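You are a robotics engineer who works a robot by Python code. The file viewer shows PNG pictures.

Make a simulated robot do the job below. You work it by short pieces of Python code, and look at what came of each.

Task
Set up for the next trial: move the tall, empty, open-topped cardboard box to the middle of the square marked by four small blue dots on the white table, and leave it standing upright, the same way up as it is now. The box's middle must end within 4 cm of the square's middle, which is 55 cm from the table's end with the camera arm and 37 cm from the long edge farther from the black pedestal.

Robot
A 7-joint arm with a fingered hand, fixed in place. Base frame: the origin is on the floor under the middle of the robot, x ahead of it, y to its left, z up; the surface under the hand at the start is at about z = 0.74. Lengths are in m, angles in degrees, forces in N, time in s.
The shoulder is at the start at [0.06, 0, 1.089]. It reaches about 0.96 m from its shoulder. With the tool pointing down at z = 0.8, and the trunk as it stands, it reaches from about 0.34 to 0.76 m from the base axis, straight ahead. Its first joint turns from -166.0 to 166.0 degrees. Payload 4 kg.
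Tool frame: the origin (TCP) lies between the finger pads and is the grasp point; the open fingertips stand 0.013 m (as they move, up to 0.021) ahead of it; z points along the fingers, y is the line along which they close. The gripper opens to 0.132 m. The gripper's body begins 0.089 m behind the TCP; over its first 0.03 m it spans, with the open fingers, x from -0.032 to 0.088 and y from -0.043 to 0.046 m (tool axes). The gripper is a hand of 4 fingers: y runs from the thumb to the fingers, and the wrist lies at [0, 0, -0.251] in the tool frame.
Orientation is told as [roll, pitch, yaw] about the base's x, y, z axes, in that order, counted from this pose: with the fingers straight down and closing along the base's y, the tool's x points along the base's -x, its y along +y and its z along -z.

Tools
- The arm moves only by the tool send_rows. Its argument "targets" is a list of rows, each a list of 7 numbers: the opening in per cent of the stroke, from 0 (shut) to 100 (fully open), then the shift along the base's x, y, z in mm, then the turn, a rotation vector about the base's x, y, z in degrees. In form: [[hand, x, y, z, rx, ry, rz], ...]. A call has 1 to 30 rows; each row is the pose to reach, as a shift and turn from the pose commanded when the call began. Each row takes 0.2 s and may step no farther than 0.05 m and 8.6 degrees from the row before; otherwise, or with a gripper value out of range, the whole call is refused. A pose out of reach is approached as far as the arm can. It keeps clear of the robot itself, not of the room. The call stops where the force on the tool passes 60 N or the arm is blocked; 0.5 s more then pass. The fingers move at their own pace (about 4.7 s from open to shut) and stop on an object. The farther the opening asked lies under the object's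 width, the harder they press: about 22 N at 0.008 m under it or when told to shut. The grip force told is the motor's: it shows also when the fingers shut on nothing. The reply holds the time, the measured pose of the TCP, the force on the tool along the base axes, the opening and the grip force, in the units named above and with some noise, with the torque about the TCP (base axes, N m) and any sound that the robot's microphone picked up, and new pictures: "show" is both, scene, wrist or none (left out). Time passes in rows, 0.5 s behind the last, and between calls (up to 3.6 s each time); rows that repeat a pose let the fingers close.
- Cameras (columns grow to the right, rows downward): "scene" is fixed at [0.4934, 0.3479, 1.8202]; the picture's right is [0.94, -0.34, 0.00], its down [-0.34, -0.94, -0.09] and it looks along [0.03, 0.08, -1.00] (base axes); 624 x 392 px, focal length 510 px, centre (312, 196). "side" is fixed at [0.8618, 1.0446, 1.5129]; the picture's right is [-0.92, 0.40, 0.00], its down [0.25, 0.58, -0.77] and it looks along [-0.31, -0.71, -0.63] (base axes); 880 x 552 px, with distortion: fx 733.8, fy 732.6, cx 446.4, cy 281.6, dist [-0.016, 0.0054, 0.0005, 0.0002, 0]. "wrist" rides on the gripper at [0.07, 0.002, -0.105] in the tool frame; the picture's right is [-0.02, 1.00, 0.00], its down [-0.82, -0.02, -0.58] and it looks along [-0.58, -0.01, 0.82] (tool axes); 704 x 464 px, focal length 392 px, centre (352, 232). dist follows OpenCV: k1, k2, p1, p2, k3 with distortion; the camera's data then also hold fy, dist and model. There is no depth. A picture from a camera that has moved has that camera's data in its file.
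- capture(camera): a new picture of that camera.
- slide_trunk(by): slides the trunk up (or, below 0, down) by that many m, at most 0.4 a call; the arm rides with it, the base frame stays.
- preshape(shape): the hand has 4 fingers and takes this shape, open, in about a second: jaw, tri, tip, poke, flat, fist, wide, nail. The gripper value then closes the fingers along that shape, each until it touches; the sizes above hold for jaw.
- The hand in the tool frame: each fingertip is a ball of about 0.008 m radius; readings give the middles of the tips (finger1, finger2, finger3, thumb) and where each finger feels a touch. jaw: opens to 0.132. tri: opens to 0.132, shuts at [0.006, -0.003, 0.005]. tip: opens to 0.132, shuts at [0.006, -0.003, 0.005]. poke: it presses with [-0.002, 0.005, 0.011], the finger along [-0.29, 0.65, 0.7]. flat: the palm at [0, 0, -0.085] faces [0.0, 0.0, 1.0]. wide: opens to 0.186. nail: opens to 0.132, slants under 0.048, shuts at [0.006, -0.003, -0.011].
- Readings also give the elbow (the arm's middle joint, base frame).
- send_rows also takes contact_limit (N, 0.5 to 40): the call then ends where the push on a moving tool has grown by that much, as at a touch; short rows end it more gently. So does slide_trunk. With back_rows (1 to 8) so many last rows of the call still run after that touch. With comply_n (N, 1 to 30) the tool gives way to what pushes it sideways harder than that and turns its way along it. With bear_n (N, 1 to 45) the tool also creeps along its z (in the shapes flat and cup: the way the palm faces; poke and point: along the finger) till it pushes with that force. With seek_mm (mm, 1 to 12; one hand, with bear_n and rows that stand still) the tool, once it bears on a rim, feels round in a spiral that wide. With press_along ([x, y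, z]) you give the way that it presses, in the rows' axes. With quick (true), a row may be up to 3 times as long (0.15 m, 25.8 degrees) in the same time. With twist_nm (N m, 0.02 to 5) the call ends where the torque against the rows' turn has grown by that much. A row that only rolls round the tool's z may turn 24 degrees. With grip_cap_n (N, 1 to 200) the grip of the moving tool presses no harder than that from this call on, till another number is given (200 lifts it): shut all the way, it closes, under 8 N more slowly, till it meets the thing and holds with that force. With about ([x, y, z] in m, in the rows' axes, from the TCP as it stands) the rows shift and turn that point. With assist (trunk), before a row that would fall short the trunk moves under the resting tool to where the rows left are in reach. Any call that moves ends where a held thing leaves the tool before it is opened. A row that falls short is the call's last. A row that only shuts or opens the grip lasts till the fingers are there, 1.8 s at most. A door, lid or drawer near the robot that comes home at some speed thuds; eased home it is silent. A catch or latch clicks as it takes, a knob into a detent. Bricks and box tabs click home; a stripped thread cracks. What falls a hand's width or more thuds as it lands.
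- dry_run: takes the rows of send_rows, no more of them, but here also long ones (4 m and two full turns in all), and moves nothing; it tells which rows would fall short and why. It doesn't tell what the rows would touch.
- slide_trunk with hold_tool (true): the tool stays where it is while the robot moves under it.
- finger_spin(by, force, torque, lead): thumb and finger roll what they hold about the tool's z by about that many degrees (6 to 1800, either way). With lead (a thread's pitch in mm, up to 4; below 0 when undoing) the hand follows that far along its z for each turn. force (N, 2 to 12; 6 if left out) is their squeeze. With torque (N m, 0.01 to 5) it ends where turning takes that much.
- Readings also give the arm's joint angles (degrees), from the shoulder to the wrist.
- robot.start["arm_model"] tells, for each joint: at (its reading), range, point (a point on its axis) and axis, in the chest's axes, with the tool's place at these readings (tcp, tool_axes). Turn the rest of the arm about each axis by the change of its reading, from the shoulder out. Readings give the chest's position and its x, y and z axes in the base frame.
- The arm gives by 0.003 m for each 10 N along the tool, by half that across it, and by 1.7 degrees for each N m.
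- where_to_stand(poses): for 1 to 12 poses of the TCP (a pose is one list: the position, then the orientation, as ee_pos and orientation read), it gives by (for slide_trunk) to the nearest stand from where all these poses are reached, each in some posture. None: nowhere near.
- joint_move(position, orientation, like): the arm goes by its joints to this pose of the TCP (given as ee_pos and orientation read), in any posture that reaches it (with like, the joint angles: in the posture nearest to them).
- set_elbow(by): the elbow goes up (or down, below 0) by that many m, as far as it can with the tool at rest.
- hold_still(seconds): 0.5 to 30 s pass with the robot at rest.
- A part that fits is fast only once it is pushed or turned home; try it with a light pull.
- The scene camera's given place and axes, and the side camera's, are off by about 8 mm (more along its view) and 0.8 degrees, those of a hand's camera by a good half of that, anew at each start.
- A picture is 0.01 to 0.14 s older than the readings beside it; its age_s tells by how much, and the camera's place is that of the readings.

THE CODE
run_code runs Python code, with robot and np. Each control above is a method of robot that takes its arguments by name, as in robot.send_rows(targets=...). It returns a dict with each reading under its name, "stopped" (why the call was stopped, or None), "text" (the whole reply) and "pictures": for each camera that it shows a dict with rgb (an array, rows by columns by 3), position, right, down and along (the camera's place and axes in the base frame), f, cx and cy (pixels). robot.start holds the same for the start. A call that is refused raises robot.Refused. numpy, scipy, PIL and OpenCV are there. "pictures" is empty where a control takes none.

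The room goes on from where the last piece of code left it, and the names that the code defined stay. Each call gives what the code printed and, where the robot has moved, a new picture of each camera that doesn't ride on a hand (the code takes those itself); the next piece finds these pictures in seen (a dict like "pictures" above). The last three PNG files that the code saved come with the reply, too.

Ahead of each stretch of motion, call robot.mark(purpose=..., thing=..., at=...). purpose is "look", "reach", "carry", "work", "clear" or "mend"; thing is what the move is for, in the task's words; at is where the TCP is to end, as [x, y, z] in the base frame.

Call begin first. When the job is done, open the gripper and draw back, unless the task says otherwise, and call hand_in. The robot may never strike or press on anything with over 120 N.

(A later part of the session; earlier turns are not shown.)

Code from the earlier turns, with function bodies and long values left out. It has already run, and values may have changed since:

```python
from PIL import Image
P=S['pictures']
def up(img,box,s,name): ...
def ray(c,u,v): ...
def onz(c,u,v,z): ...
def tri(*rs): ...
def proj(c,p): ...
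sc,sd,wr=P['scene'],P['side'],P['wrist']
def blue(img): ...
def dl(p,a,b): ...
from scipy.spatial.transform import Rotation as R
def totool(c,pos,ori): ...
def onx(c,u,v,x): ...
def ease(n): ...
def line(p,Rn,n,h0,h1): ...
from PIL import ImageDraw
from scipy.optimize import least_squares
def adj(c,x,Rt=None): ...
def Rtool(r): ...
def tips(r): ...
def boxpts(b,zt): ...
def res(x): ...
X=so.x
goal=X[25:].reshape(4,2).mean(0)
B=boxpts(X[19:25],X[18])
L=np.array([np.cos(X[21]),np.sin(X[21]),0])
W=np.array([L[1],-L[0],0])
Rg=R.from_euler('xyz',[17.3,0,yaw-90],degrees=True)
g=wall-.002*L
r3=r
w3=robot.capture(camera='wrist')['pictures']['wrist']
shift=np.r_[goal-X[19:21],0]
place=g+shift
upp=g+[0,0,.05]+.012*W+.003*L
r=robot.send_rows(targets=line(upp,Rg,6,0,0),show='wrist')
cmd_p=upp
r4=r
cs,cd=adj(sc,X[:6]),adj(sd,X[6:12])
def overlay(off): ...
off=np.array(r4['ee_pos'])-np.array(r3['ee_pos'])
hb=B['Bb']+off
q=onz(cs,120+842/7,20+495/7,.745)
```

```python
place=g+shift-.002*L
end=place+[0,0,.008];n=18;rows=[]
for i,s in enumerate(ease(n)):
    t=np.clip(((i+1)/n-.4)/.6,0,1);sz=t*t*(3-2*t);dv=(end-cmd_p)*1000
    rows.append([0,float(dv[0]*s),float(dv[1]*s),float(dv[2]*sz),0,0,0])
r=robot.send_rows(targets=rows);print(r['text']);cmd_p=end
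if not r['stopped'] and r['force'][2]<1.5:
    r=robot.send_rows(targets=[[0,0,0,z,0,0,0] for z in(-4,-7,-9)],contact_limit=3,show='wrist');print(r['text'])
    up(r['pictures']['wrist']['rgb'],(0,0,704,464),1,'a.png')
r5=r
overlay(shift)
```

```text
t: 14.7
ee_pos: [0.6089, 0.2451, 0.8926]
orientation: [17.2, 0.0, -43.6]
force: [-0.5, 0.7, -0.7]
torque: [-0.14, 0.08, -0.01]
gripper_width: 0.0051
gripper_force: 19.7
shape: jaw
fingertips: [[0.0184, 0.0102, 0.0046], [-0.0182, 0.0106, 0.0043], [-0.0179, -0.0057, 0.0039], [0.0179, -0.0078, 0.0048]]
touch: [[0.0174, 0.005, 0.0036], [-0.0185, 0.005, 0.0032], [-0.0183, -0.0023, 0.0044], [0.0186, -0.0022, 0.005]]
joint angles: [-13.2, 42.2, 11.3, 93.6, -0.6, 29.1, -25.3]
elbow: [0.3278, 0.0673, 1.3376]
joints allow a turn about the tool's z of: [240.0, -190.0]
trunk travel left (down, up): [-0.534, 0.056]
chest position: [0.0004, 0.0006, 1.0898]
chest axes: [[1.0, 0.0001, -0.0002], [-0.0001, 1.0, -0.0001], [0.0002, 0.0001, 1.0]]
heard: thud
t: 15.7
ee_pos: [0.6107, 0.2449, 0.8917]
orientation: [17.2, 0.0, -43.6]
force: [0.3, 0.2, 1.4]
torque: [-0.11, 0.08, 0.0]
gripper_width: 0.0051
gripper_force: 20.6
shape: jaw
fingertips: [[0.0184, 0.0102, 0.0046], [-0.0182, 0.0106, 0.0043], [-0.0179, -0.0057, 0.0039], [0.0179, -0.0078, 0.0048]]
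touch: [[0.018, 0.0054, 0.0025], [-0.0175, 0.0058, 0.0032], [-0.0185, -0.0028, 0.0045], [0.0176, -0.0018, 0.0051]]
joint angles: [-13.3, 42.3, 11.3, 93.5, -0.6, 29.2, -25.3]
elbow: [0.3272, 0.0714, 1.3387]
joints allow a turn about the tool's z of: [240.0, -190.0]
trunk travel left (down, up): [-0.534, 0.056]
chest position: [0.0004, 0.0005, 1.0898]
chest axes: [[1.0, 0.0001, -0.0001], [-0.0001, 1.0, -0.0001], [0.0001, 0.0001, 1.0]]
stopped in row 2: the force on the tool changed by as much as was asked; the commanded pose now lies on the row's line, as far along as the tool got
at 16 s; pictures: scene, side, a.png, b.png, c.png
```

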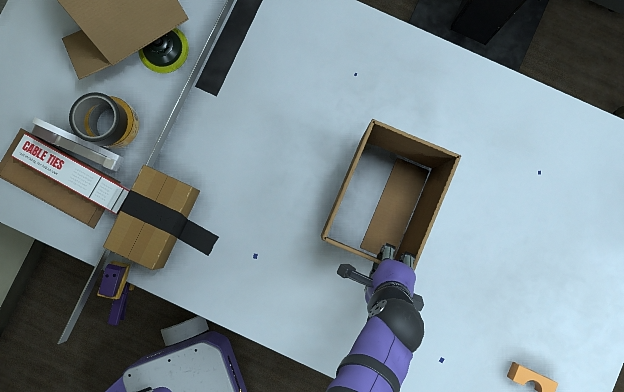

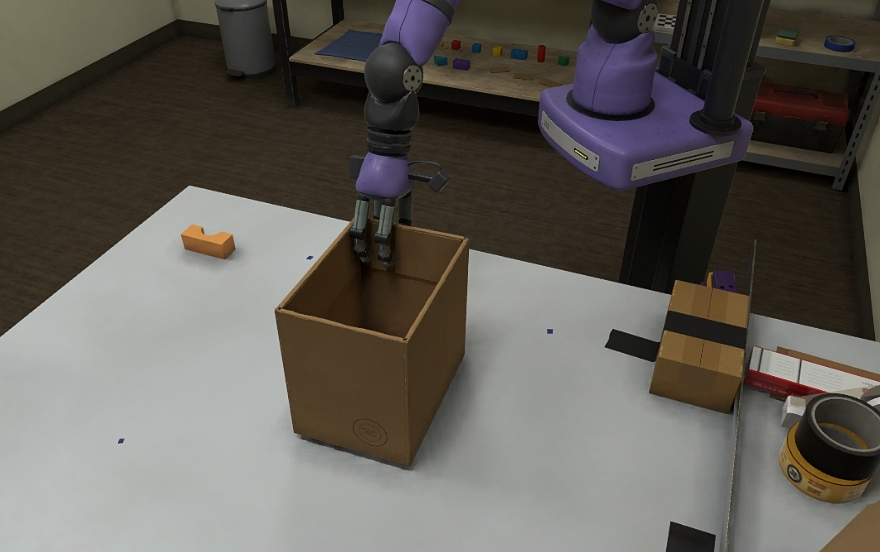

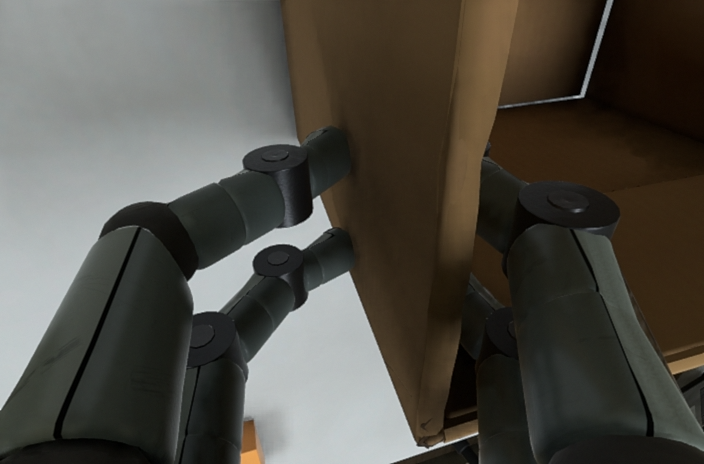

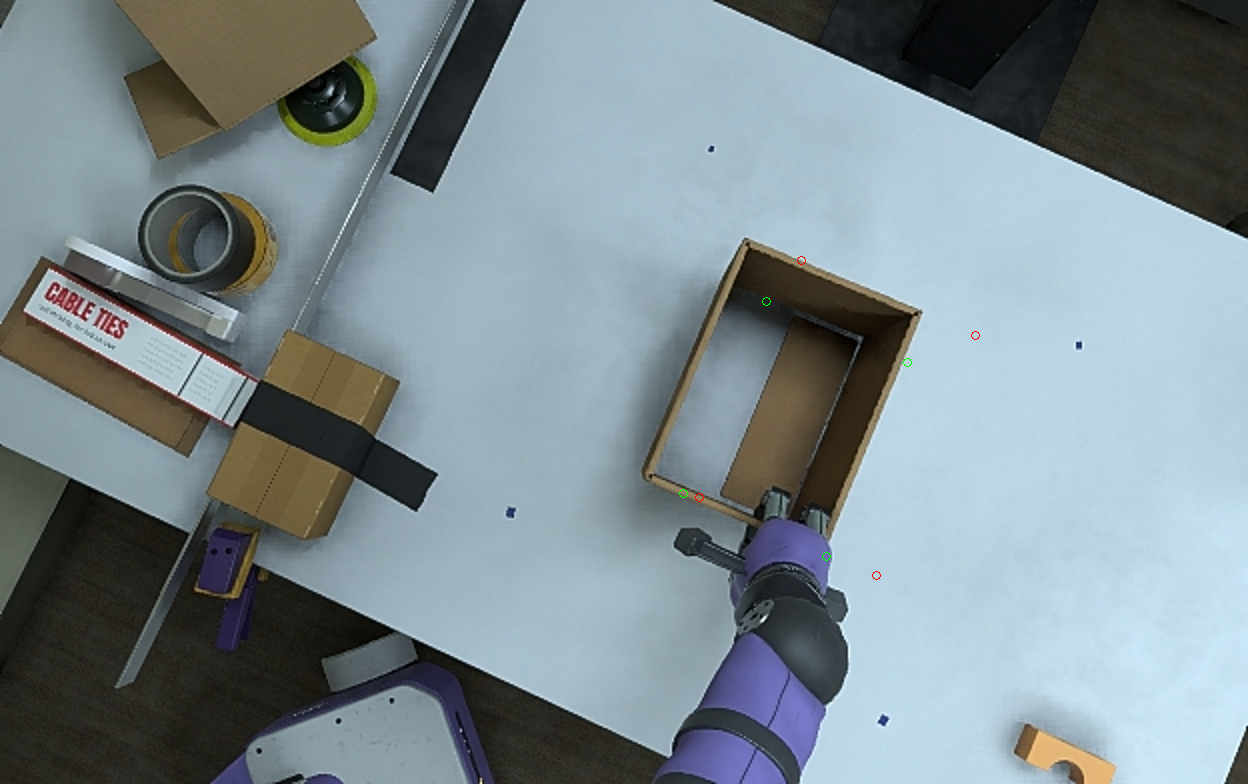

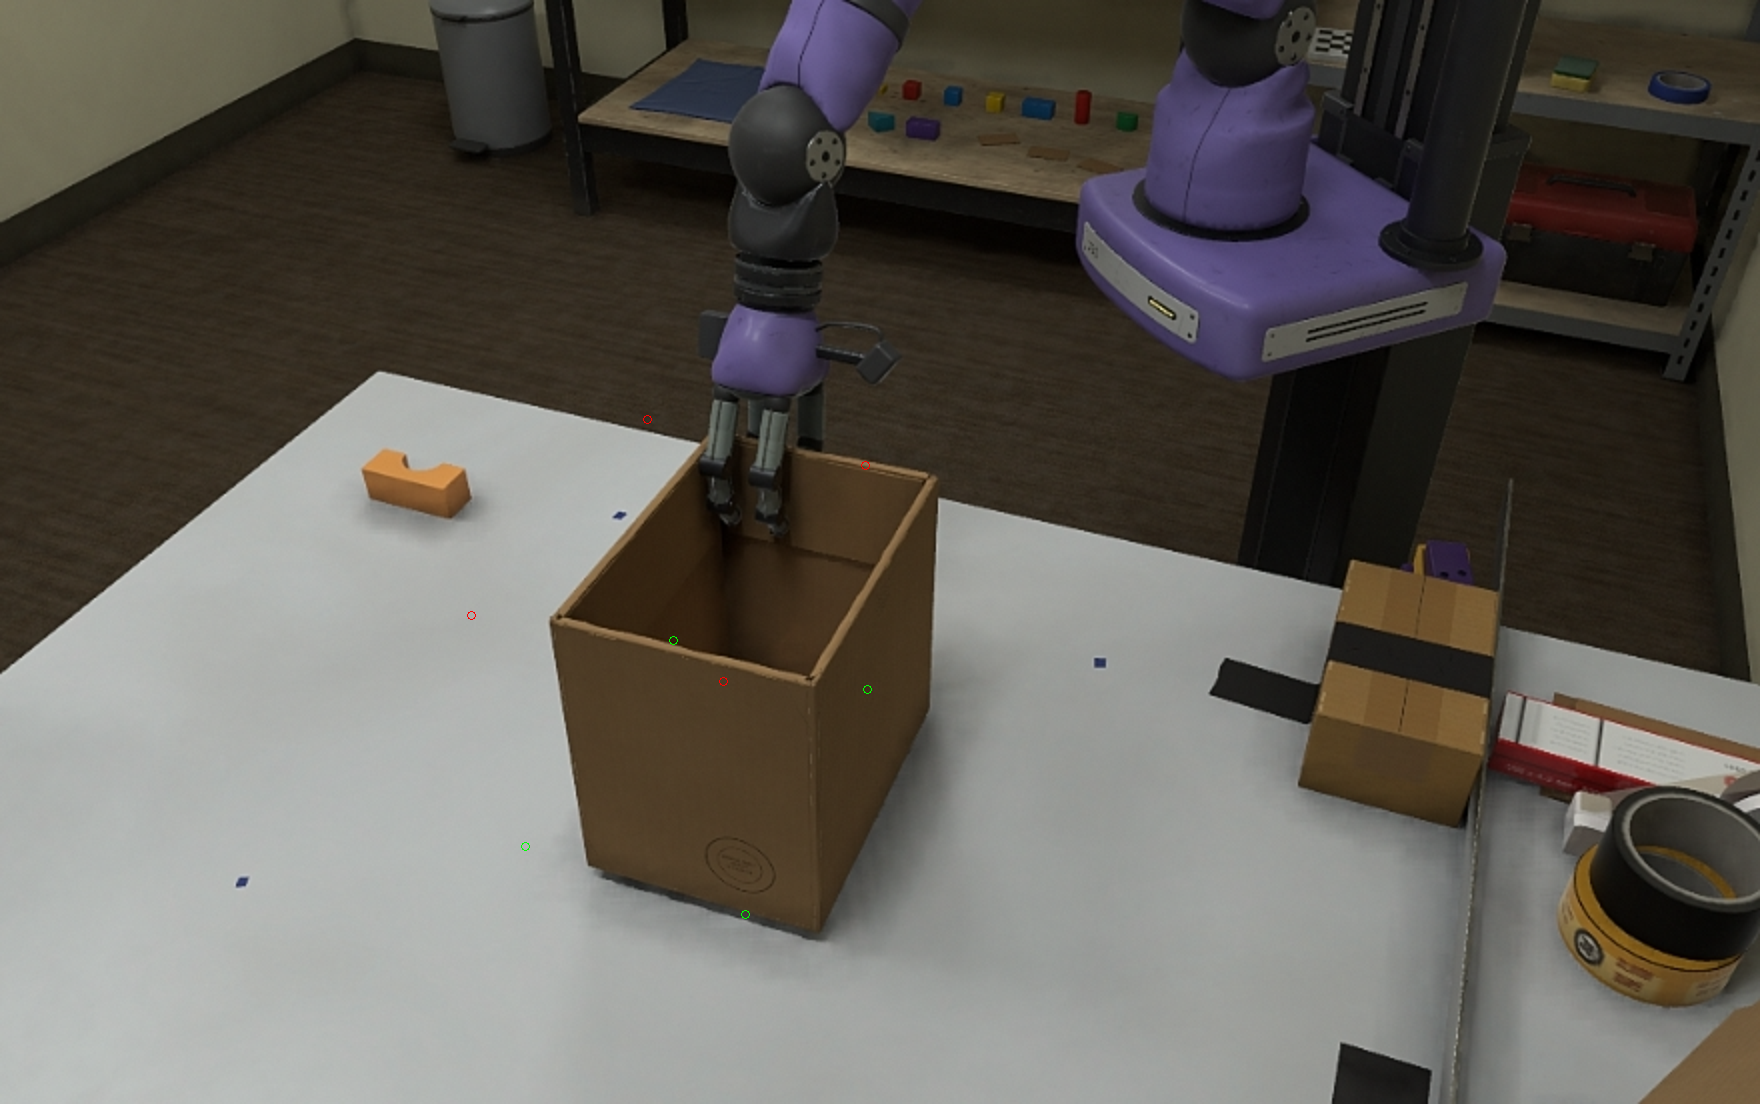

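```python
def fitbox(obs):
    c0=np.r_[X[19:21],X[18]]
    def f(x):
        Q=R.from_rotvec(x[3:]).as_matrix()
        return np.concatenate([proj(c,x[:3]+Q@(B[k]-c0))-np.array(uv) for c,k,uv in obs])
    s=least_squares(f,np.r_[goal,.742,0,0,0]);x=s.x;Q=R.from_rotvec(x[3:]).as_matrix()
    Bn={k:x[:3]+Q@(p-c0) for k,p in B.items()};mid=np.mean(list(Bn.values()),0);e=np.r_[goal,0]-mid
    print('rms',np.sqrt(np.mean(s.fun**2)),'mid',mid,'to goal L,W',e@L,e@W,'rot about L,W,z',np.degrees([x[3:]@L,x[3:]@W,x[5]]))
    print({k:round(p[2],4) for k,p in Bn.items()});return Bn
h=lambda u,v:(u/2,v/2)
Bn=fitbox([(cs,'A',h(745,238)),(cs,'B',h(922,312)),(cs,'D',h(642,478)),(cd,'B',h(550,620)),(cd,'A',h(814,684)),(cd,'D',h(938,476)),(cd,'Bb',h(588,865)),(cd,'Ab',h(820,932)),(cd,'Db',h(930,708))])
print('grip from wall mid along W',(np.array(r5['ee_pos'])-(Bn['C']+Bn['D'])/2)@W)
a=P['scene']['rgb'].astype(float);b=seen['scene']['rgb'].astype(float)
up(np.clip(np.abs(a-b)*3,0,255).astype(np.uint8),(0,0,624,392),2,'a.png')
a=P['side']['rgb'].astype(float);b=seen['side']['rgb'].astype(float)
up(np.clip(np.abs(a-b)*3,0,255).astype(np.uint8),(0,0,880,552),1,'b.png')
up(seen['scene']['rgb'],(300,100,480,300),6,'c.png')
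```

```text
rms 0.2851263914457293 mid [0.65   0.3635 0.852 ] to goal L,W -0.0010226165967572136 0.052027695461737 rot about L,W,z [0.2005 2.4648 0.6821]
{'Ab': np.float64(0.7532), 'A': np.float64(0.9608), 'Bb': np.float64(0.7527), 'B': np.float64(0.9603), 'Cb': np.float64(0.7431), 'C': np.float64(0.9507), 'Db': np.float64(0.7436), 'D': np.float64(0.9512)}
grip from wall mid along W 0.05198103439516616
at 16 s; pictures: a.png, b.png, c.png
```

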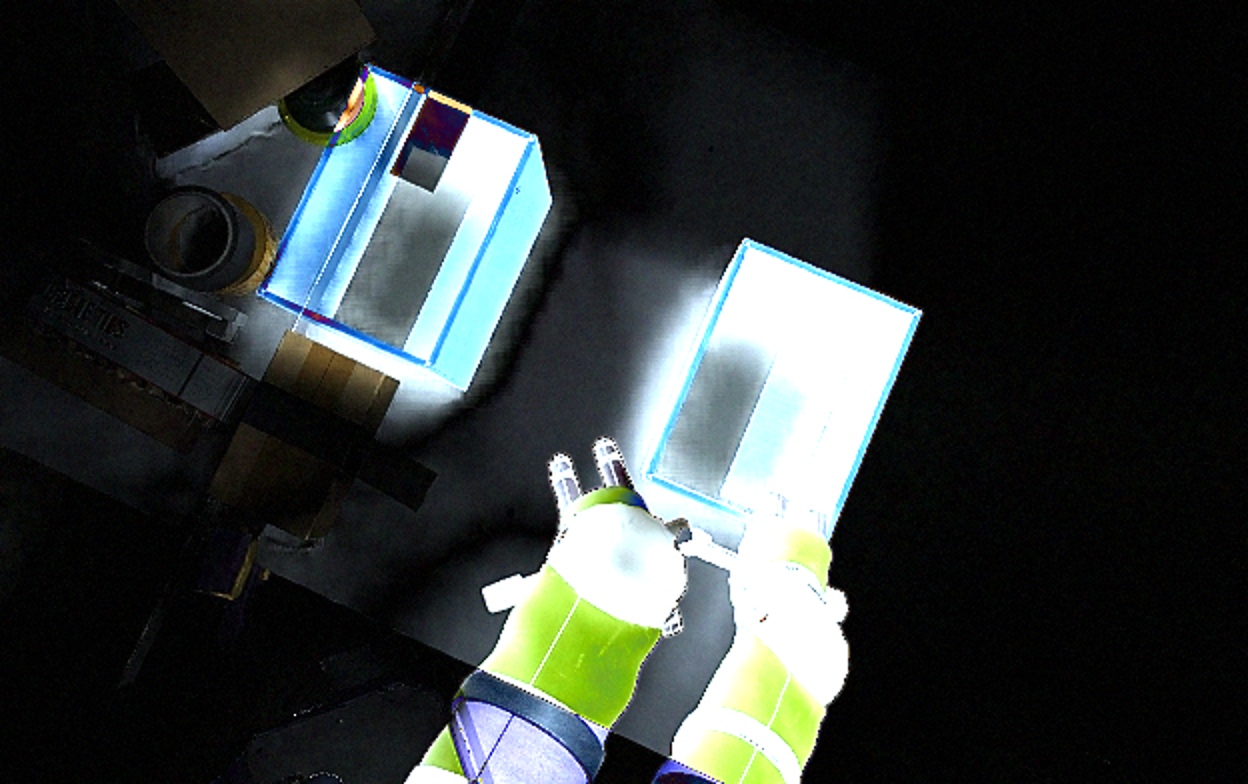

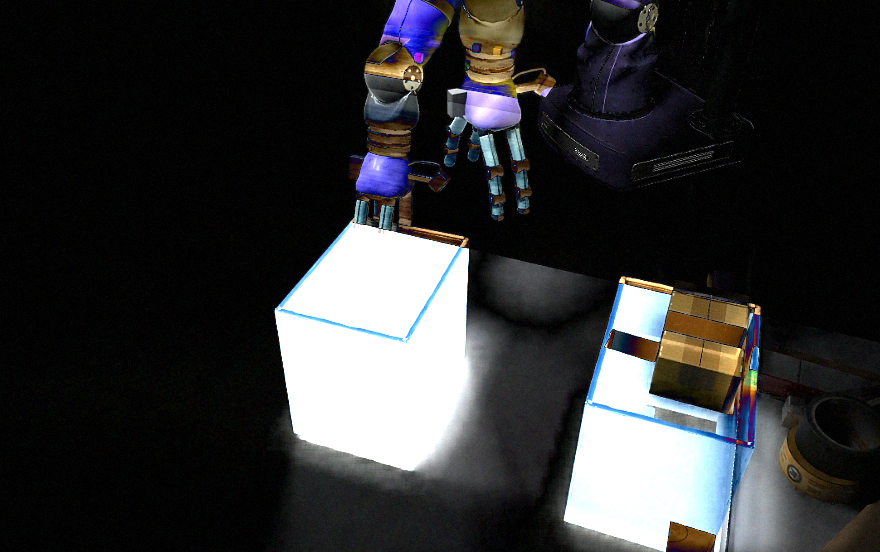

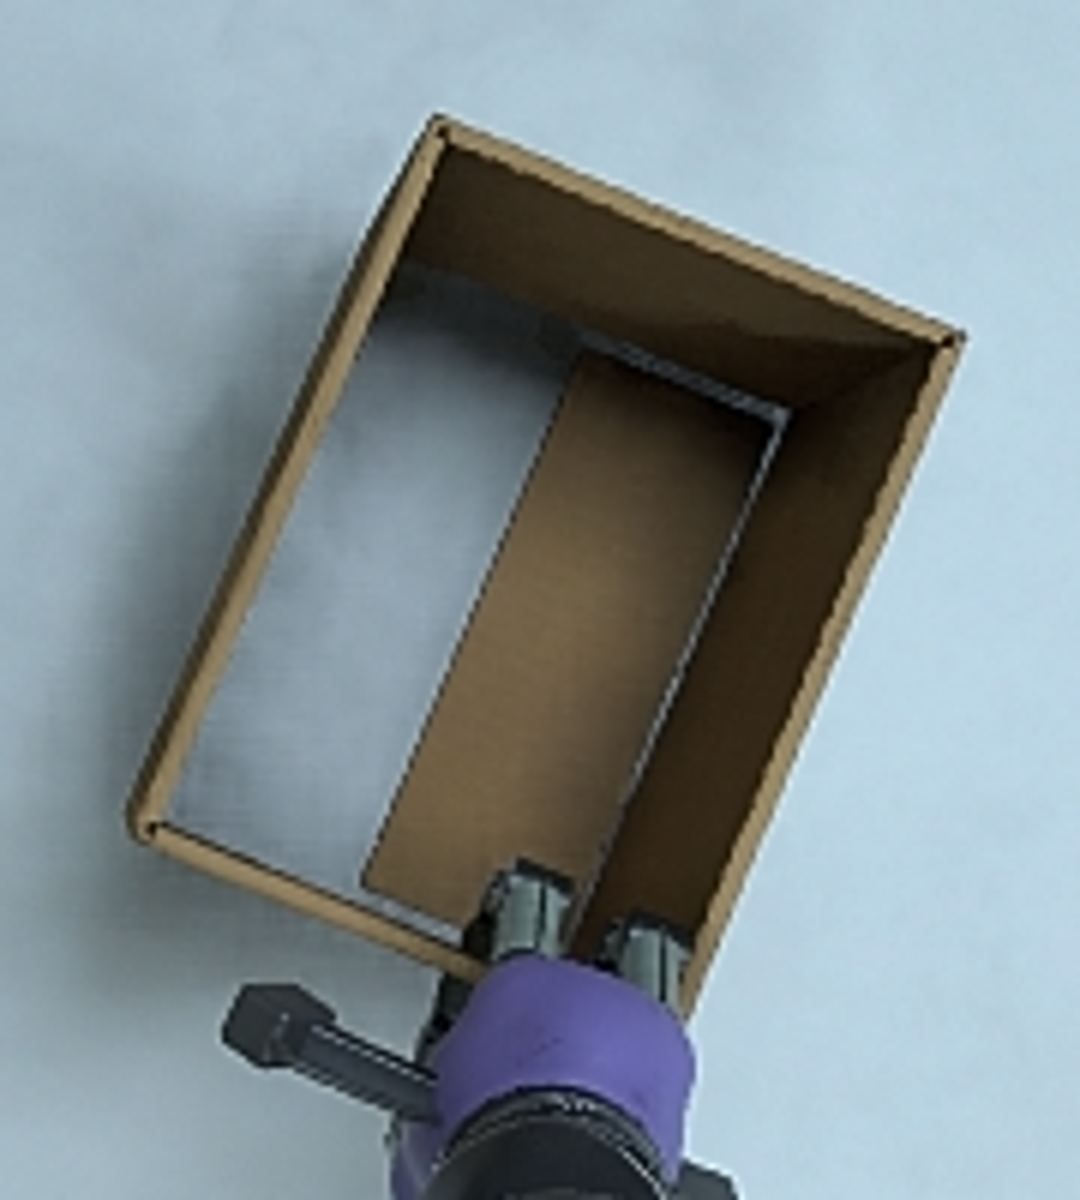

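```python
tgt=np.array(r5['ee_pos'])+.052*W
robot.mark(purpose='mend',thing='tall open-topped cardboard box',at=[float(v) for v in tgt])
rows=[]
for s,z in zip([0,.06,.2,.4,.62,.82,.95,1],[5,11,14,15,14,12,10,8]):
    rows.append([0,*map(float,52*s*W+[0,0,z]),*map(float,-2.0*s*W)])
r=robot.send_rows(targets=rows,show='wrist');print(r['text']);r6=r
up(r['pictures']['wrist']['rgb'],(0,0,704,464),1,'a.png')
overlay(shift)
```

```text
t: 17.5
ee_pos: [0.6479, 0.2098, 0.9005]
orientation: [15.6, -0.2, -43.6]
force: [-0.6, -0.7, -1.1]
torque: [-0.16, 0.08, 0.0]
gripper_width: 0.0051
gripper_force: 20.2
shape: jaw
fingertips: [[0.0184, 0.0102, 0.0046], [-0.0182, 0.0106, 0.0043], [-0.0179, -0.0057, 0.0039], [0.0179, -0.0078, 0.0048]]
touch: [[0.0179, 0.0049, 0.0037], [-0.0183, 0.0043, 0.0035], [-0.0171, -0.002, 0.0052], [0.0176, -0.0017, 0.0052]]
joint angles: [-9.1, 45.2, 11.6, 85.4, -1.1, 36.4, -29.2]
elbow: [0.3407, 0.0517, 1.3227]
joints allow a turn about the tool's z of: [240.0, -180.0]
trunk travel left (down, up): [-0.534, 0.056]
chest position: [0.0005, 0.0005, 1.0898]
chest axes: [[1.0, 0.0001, -0.0003], [-0.0001, 1.0, -0.0001], [0.0003, 0.0001, 1.0]]
at 18 s; pictures: scene, side, a.png, b.png, c.png
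```

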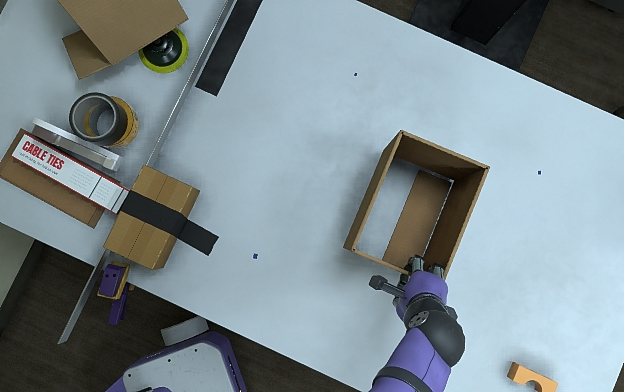

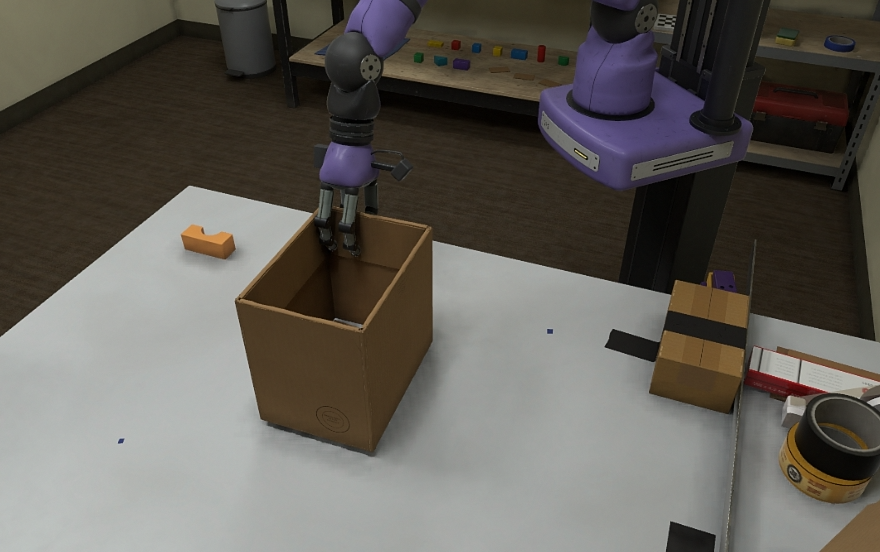

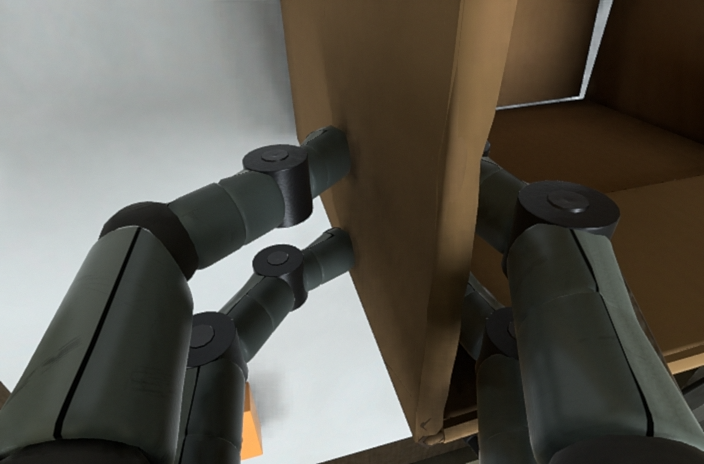

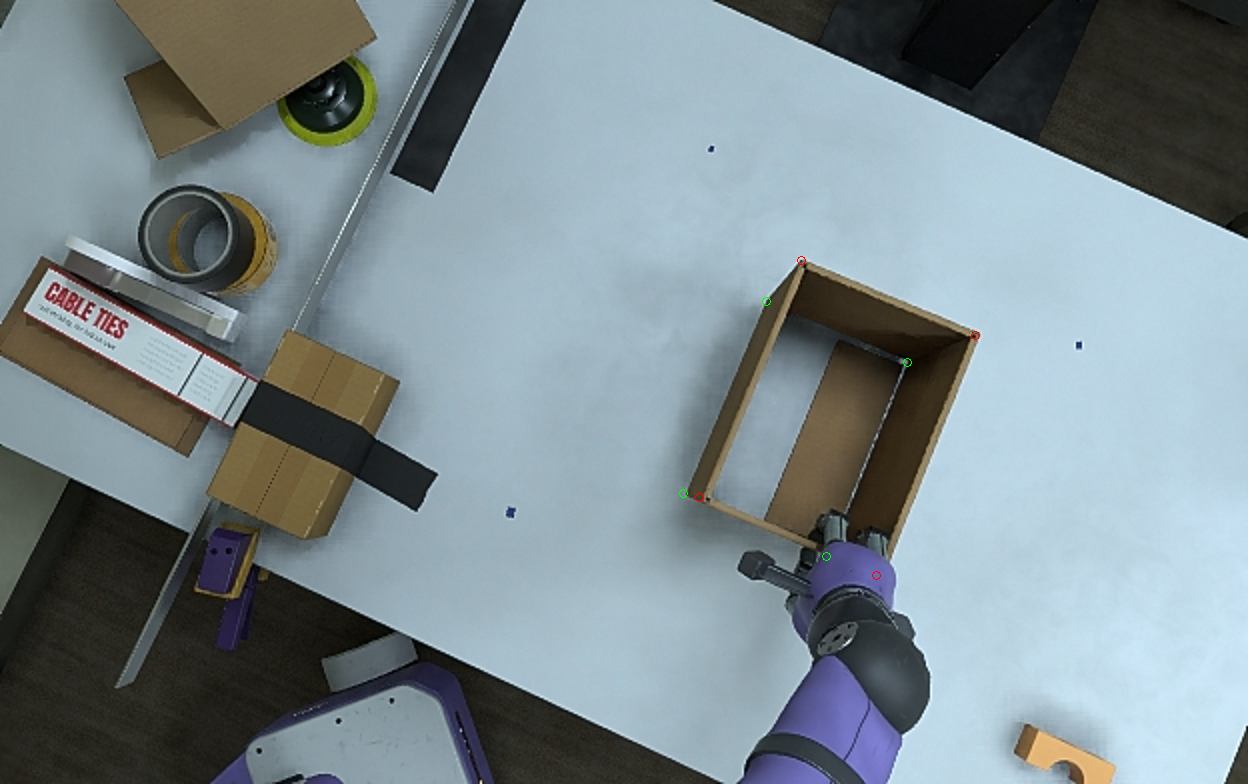

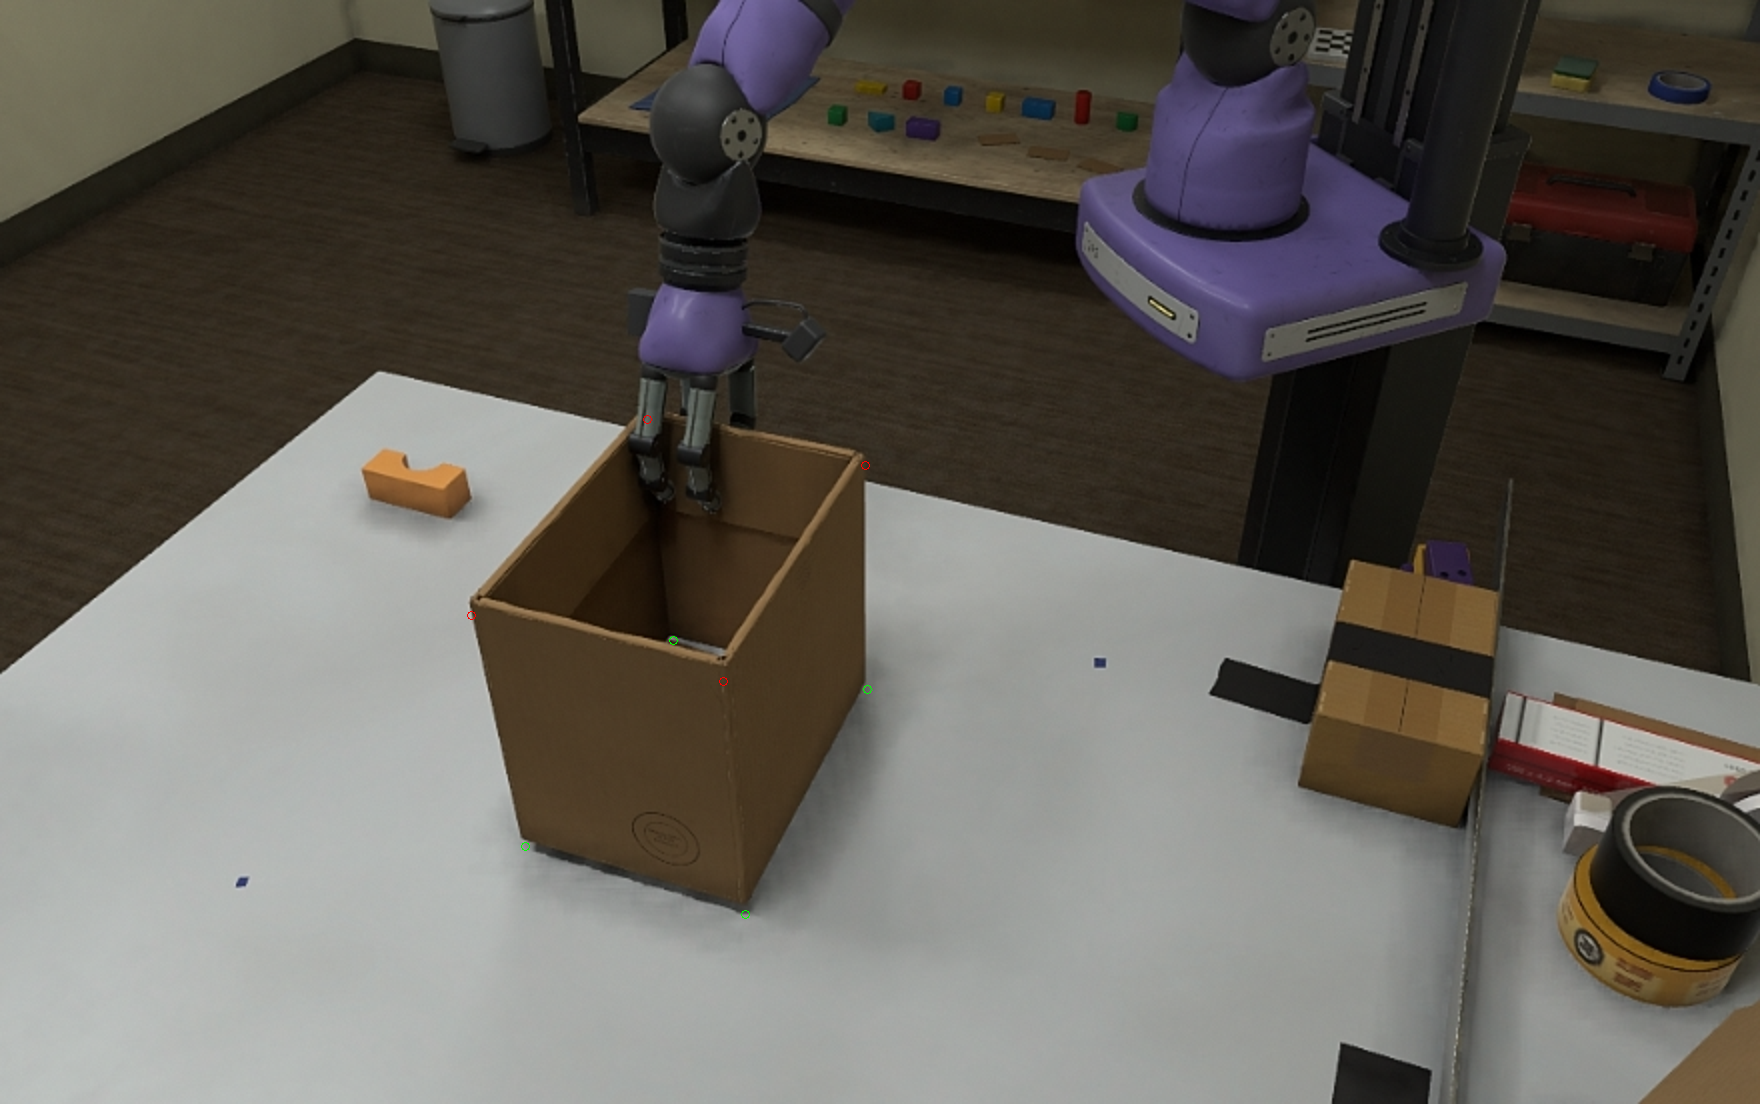

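```python
robot.mark(purpose='carry',thing='tall open-topped cardboard box',at=[float(v) for v in tgt])
r=robot.send_rows(targets=[[0,0,0,z,*map(float,-a*W)] for z,a in((-4,.4),(-7,.7),(-9,.8),(-10,.8))],contact_limit=3);print(r['text']);r7=r
overlay(shift)
```

```text
t: 19.1
ee_pos: [0.6478, 0.2087, 0.8924]
orientation: [14.7, -0.1, -43.6]
force: [-0.5, 0.5, 0.1]
torque: [-0.13, 0.07, 0.06]
gripper_width: 0.0051
gripper_force: 19.9
shape: jaw
fingertips: [[0.0184, 0.0102, 0.0046], [-0.0182, 0.0106, 0.0043], [-0.0179, -0.0057, 0.0039], [0.0179, -0.0078, 0.0048]]
touch: [[0.0181, 0.0052, 0.0034], [-0.0184, 0.0043, 0.0033], [-0.0176, -0.0025, 0.0052], [0.0179, -0.0019, 0.0053]]
joint angles: [-9.6, 46.3, 11.3, 84.5, -1.4, 36.9, -28.9]
elbow: [0.3464, 0.0551, 1.3186]
joints allow a turn about the tool's z of: [240.0, -180.0]
trunk travel left (down, up): [-0.534, 0.056]
chest position: [0.0005, 0.0005, 1.0898]
chest axes: [[1.0, 0.0001, -0.0003], [-0.0001, 1.0, -0.0001], [0.0003, 0.0001, 1.0]]
stopped in row 4: the force on the tool changed by as much as was asked; the commanded pose now lies on the row's line, as far along as the tool got
at 19 s; pictures: scene, side, b.png, c.png
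```

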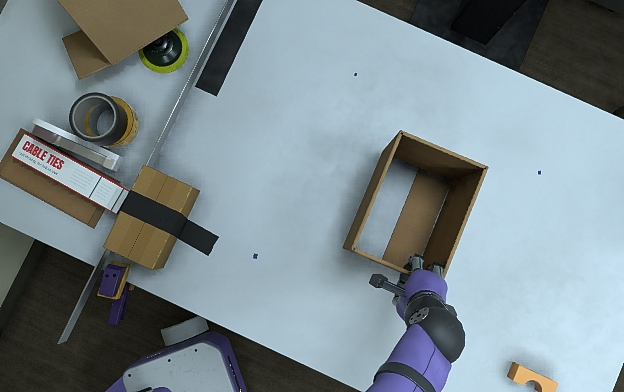

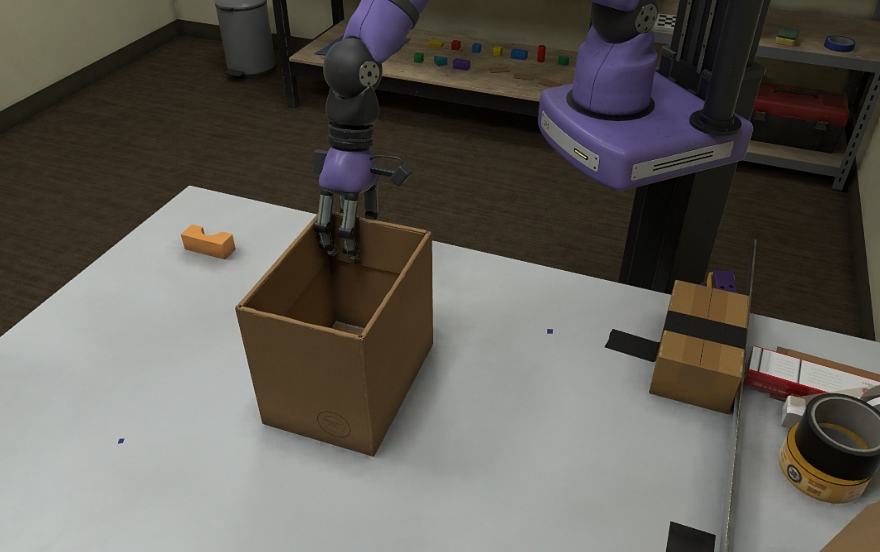

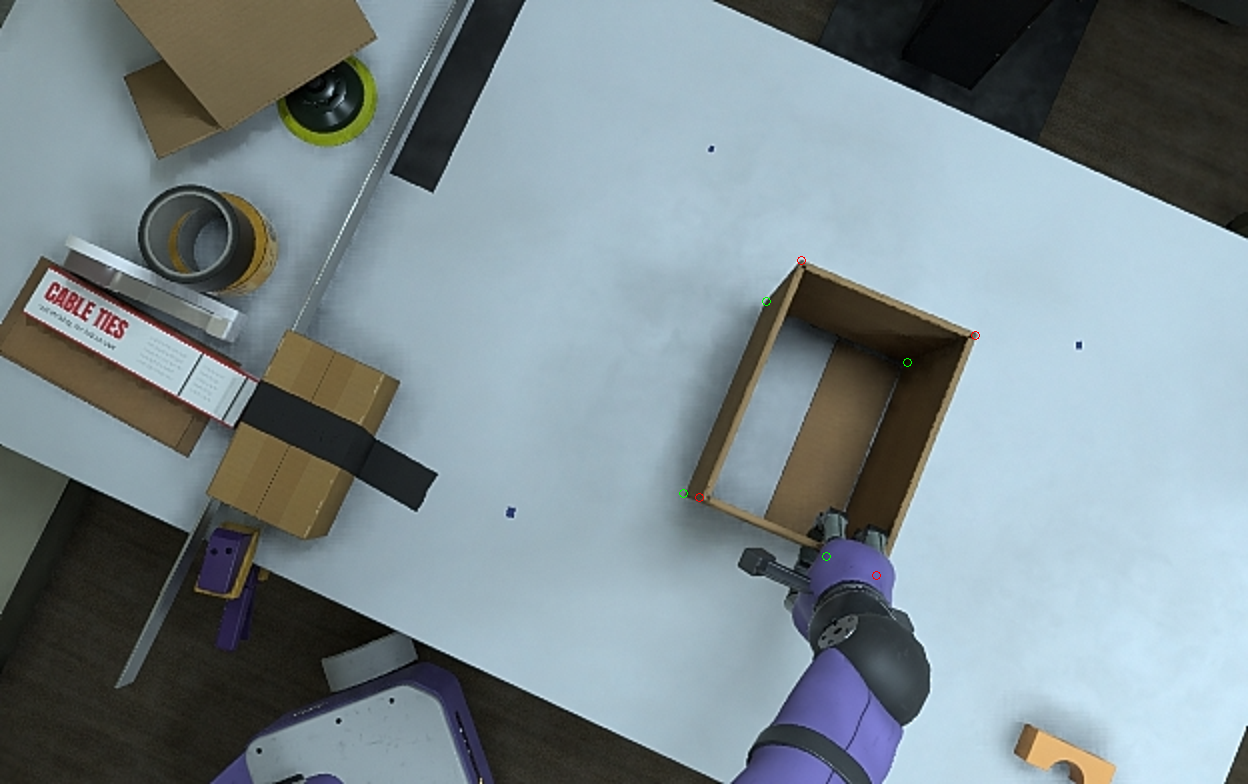

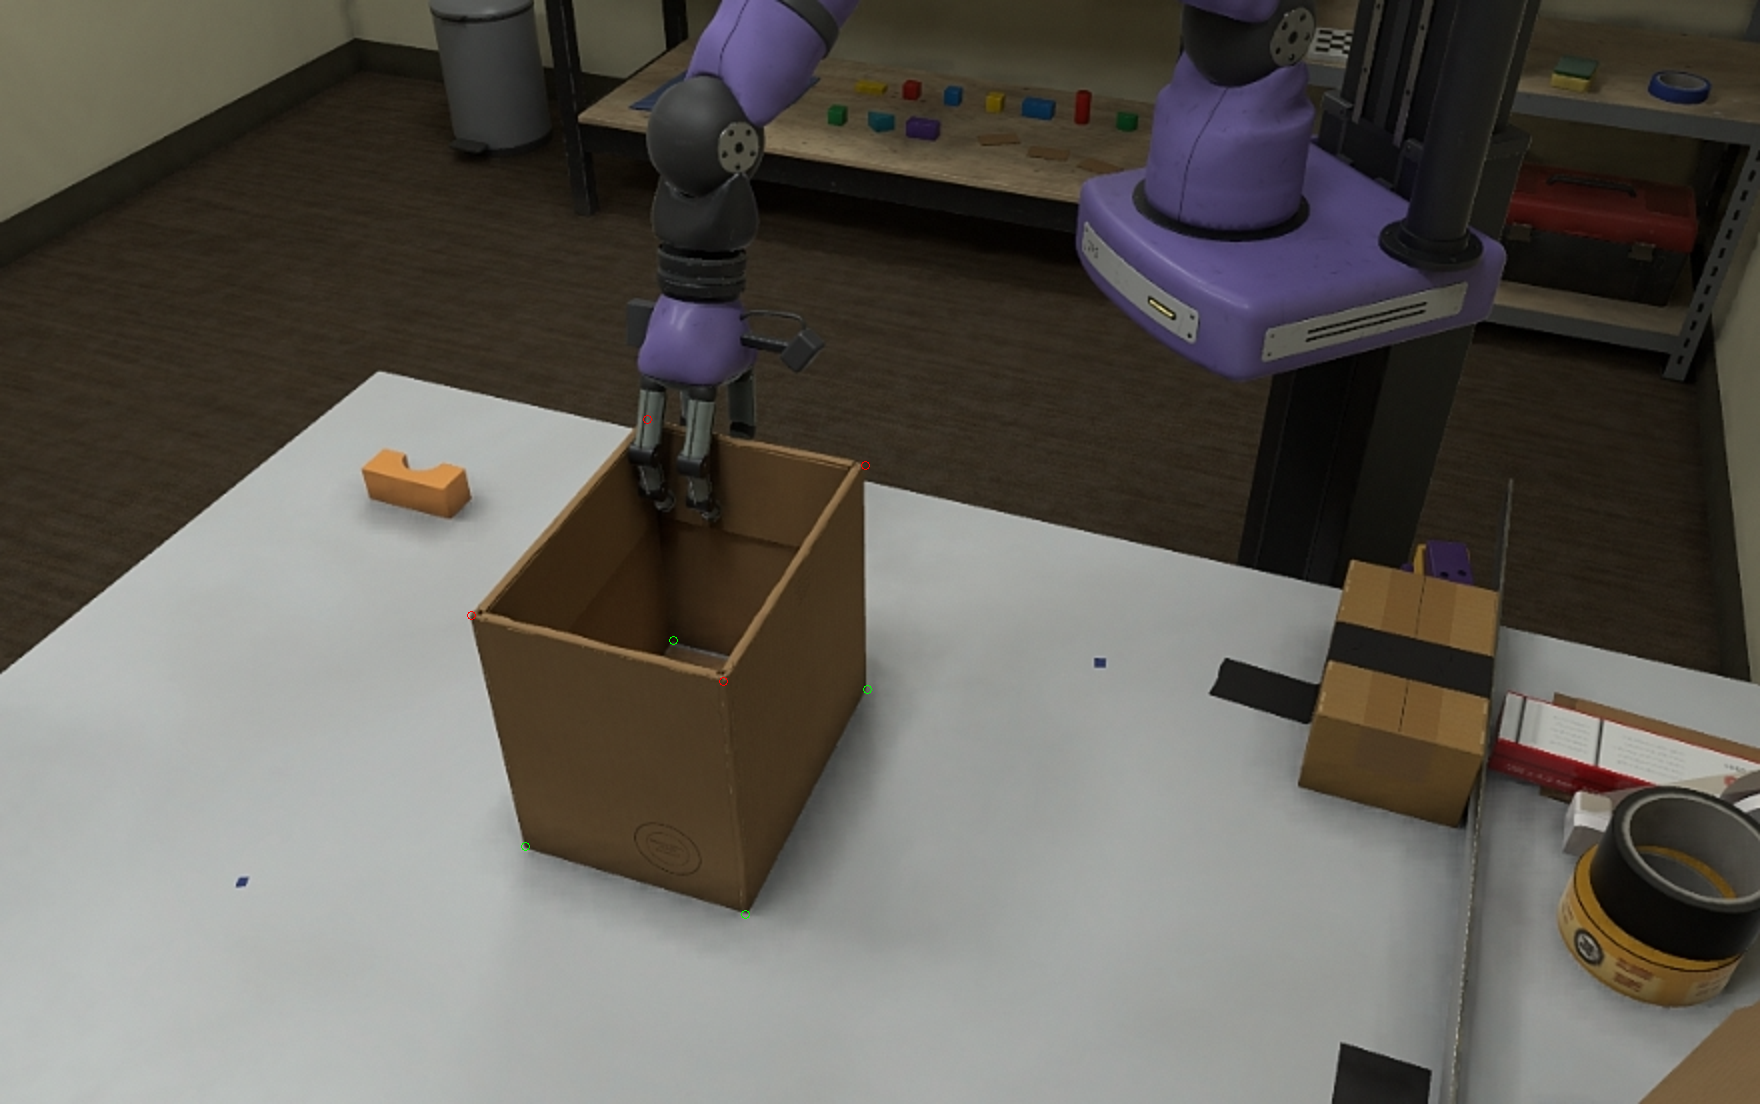

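```python
p=np.array(r7['ee_pos'])
way=[(22,0,0,0),(28,-5,0,1),(33,-11,0,7),(38,-15,0,22),(43,-18,0,46),(48,-21,0,74),(53,-24,0,102),(58,-28,-6,128),(64,-33,-22,148),(72,-39,-46,161),(80,-45,-71,167),(90,-49,-91,170),(100,-50,-100,170)]
rows=[[hh,*map(float,w_*W+l_*L+[0,0,z]),0,0,0] for hh,w_,l_,z in way]
d=robot.dry_run(targets=rows)['text'];print(d)
if d.startswith('every row'):
    robot.mark(purpose='clear',thing='tall open-topped cardboard box',at=[float(v) for v in p+np.array(rows[-1][1:4])/1000])
    r=robot.send_rows(targets=rows);print(r['text'])
    overlay(shift)
```

```text
every row is in reach
fingertips at the last pose, as now bent (base frame): [[0.536, 0.192, 1.059], [0.562, 0.167, 1.059], [0.552, 0.156, 1.055], [0.525, 0.18, 1.055]]
t: 23.3
ee_pos: [0.5427, 0.1721, 1.0613]
orientation: [14.7, -0.1, -43.6]
force: [0.2, -0.8, -0.3]
torque: [0.0, 0.02, -0.01]
gripper_width: 0.1313
gripper_force: 0.0
shape: jaw
fingertips: [[0.0175, 0.074, 0.0052], [-0.0172, 0.0747, 0.0046], [-0.0182, -0.0742, 0.0054], [0.018, -0.0749, 0.0045]]
joint angles: [-4.9, 18.0, 13.8, 101.1, 3.8, 48.5, -31.0]
elbow: [0.2074, 0.024, 1.4281]
joints allow a turn about the tool's z of: [220.0, -190.0]
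trunk travel left (down, up): [-0.534, 0.056]
chest position: [0.0004, 0.0005, 1.0898]
chest axes: [[1.0, 0.0001, -0.0002], [-0.0001, 1.0, 0.0], [0.0002, 0.0, 1.0]]
at 23 s; pictures: scene, side, b.png, c.png
```

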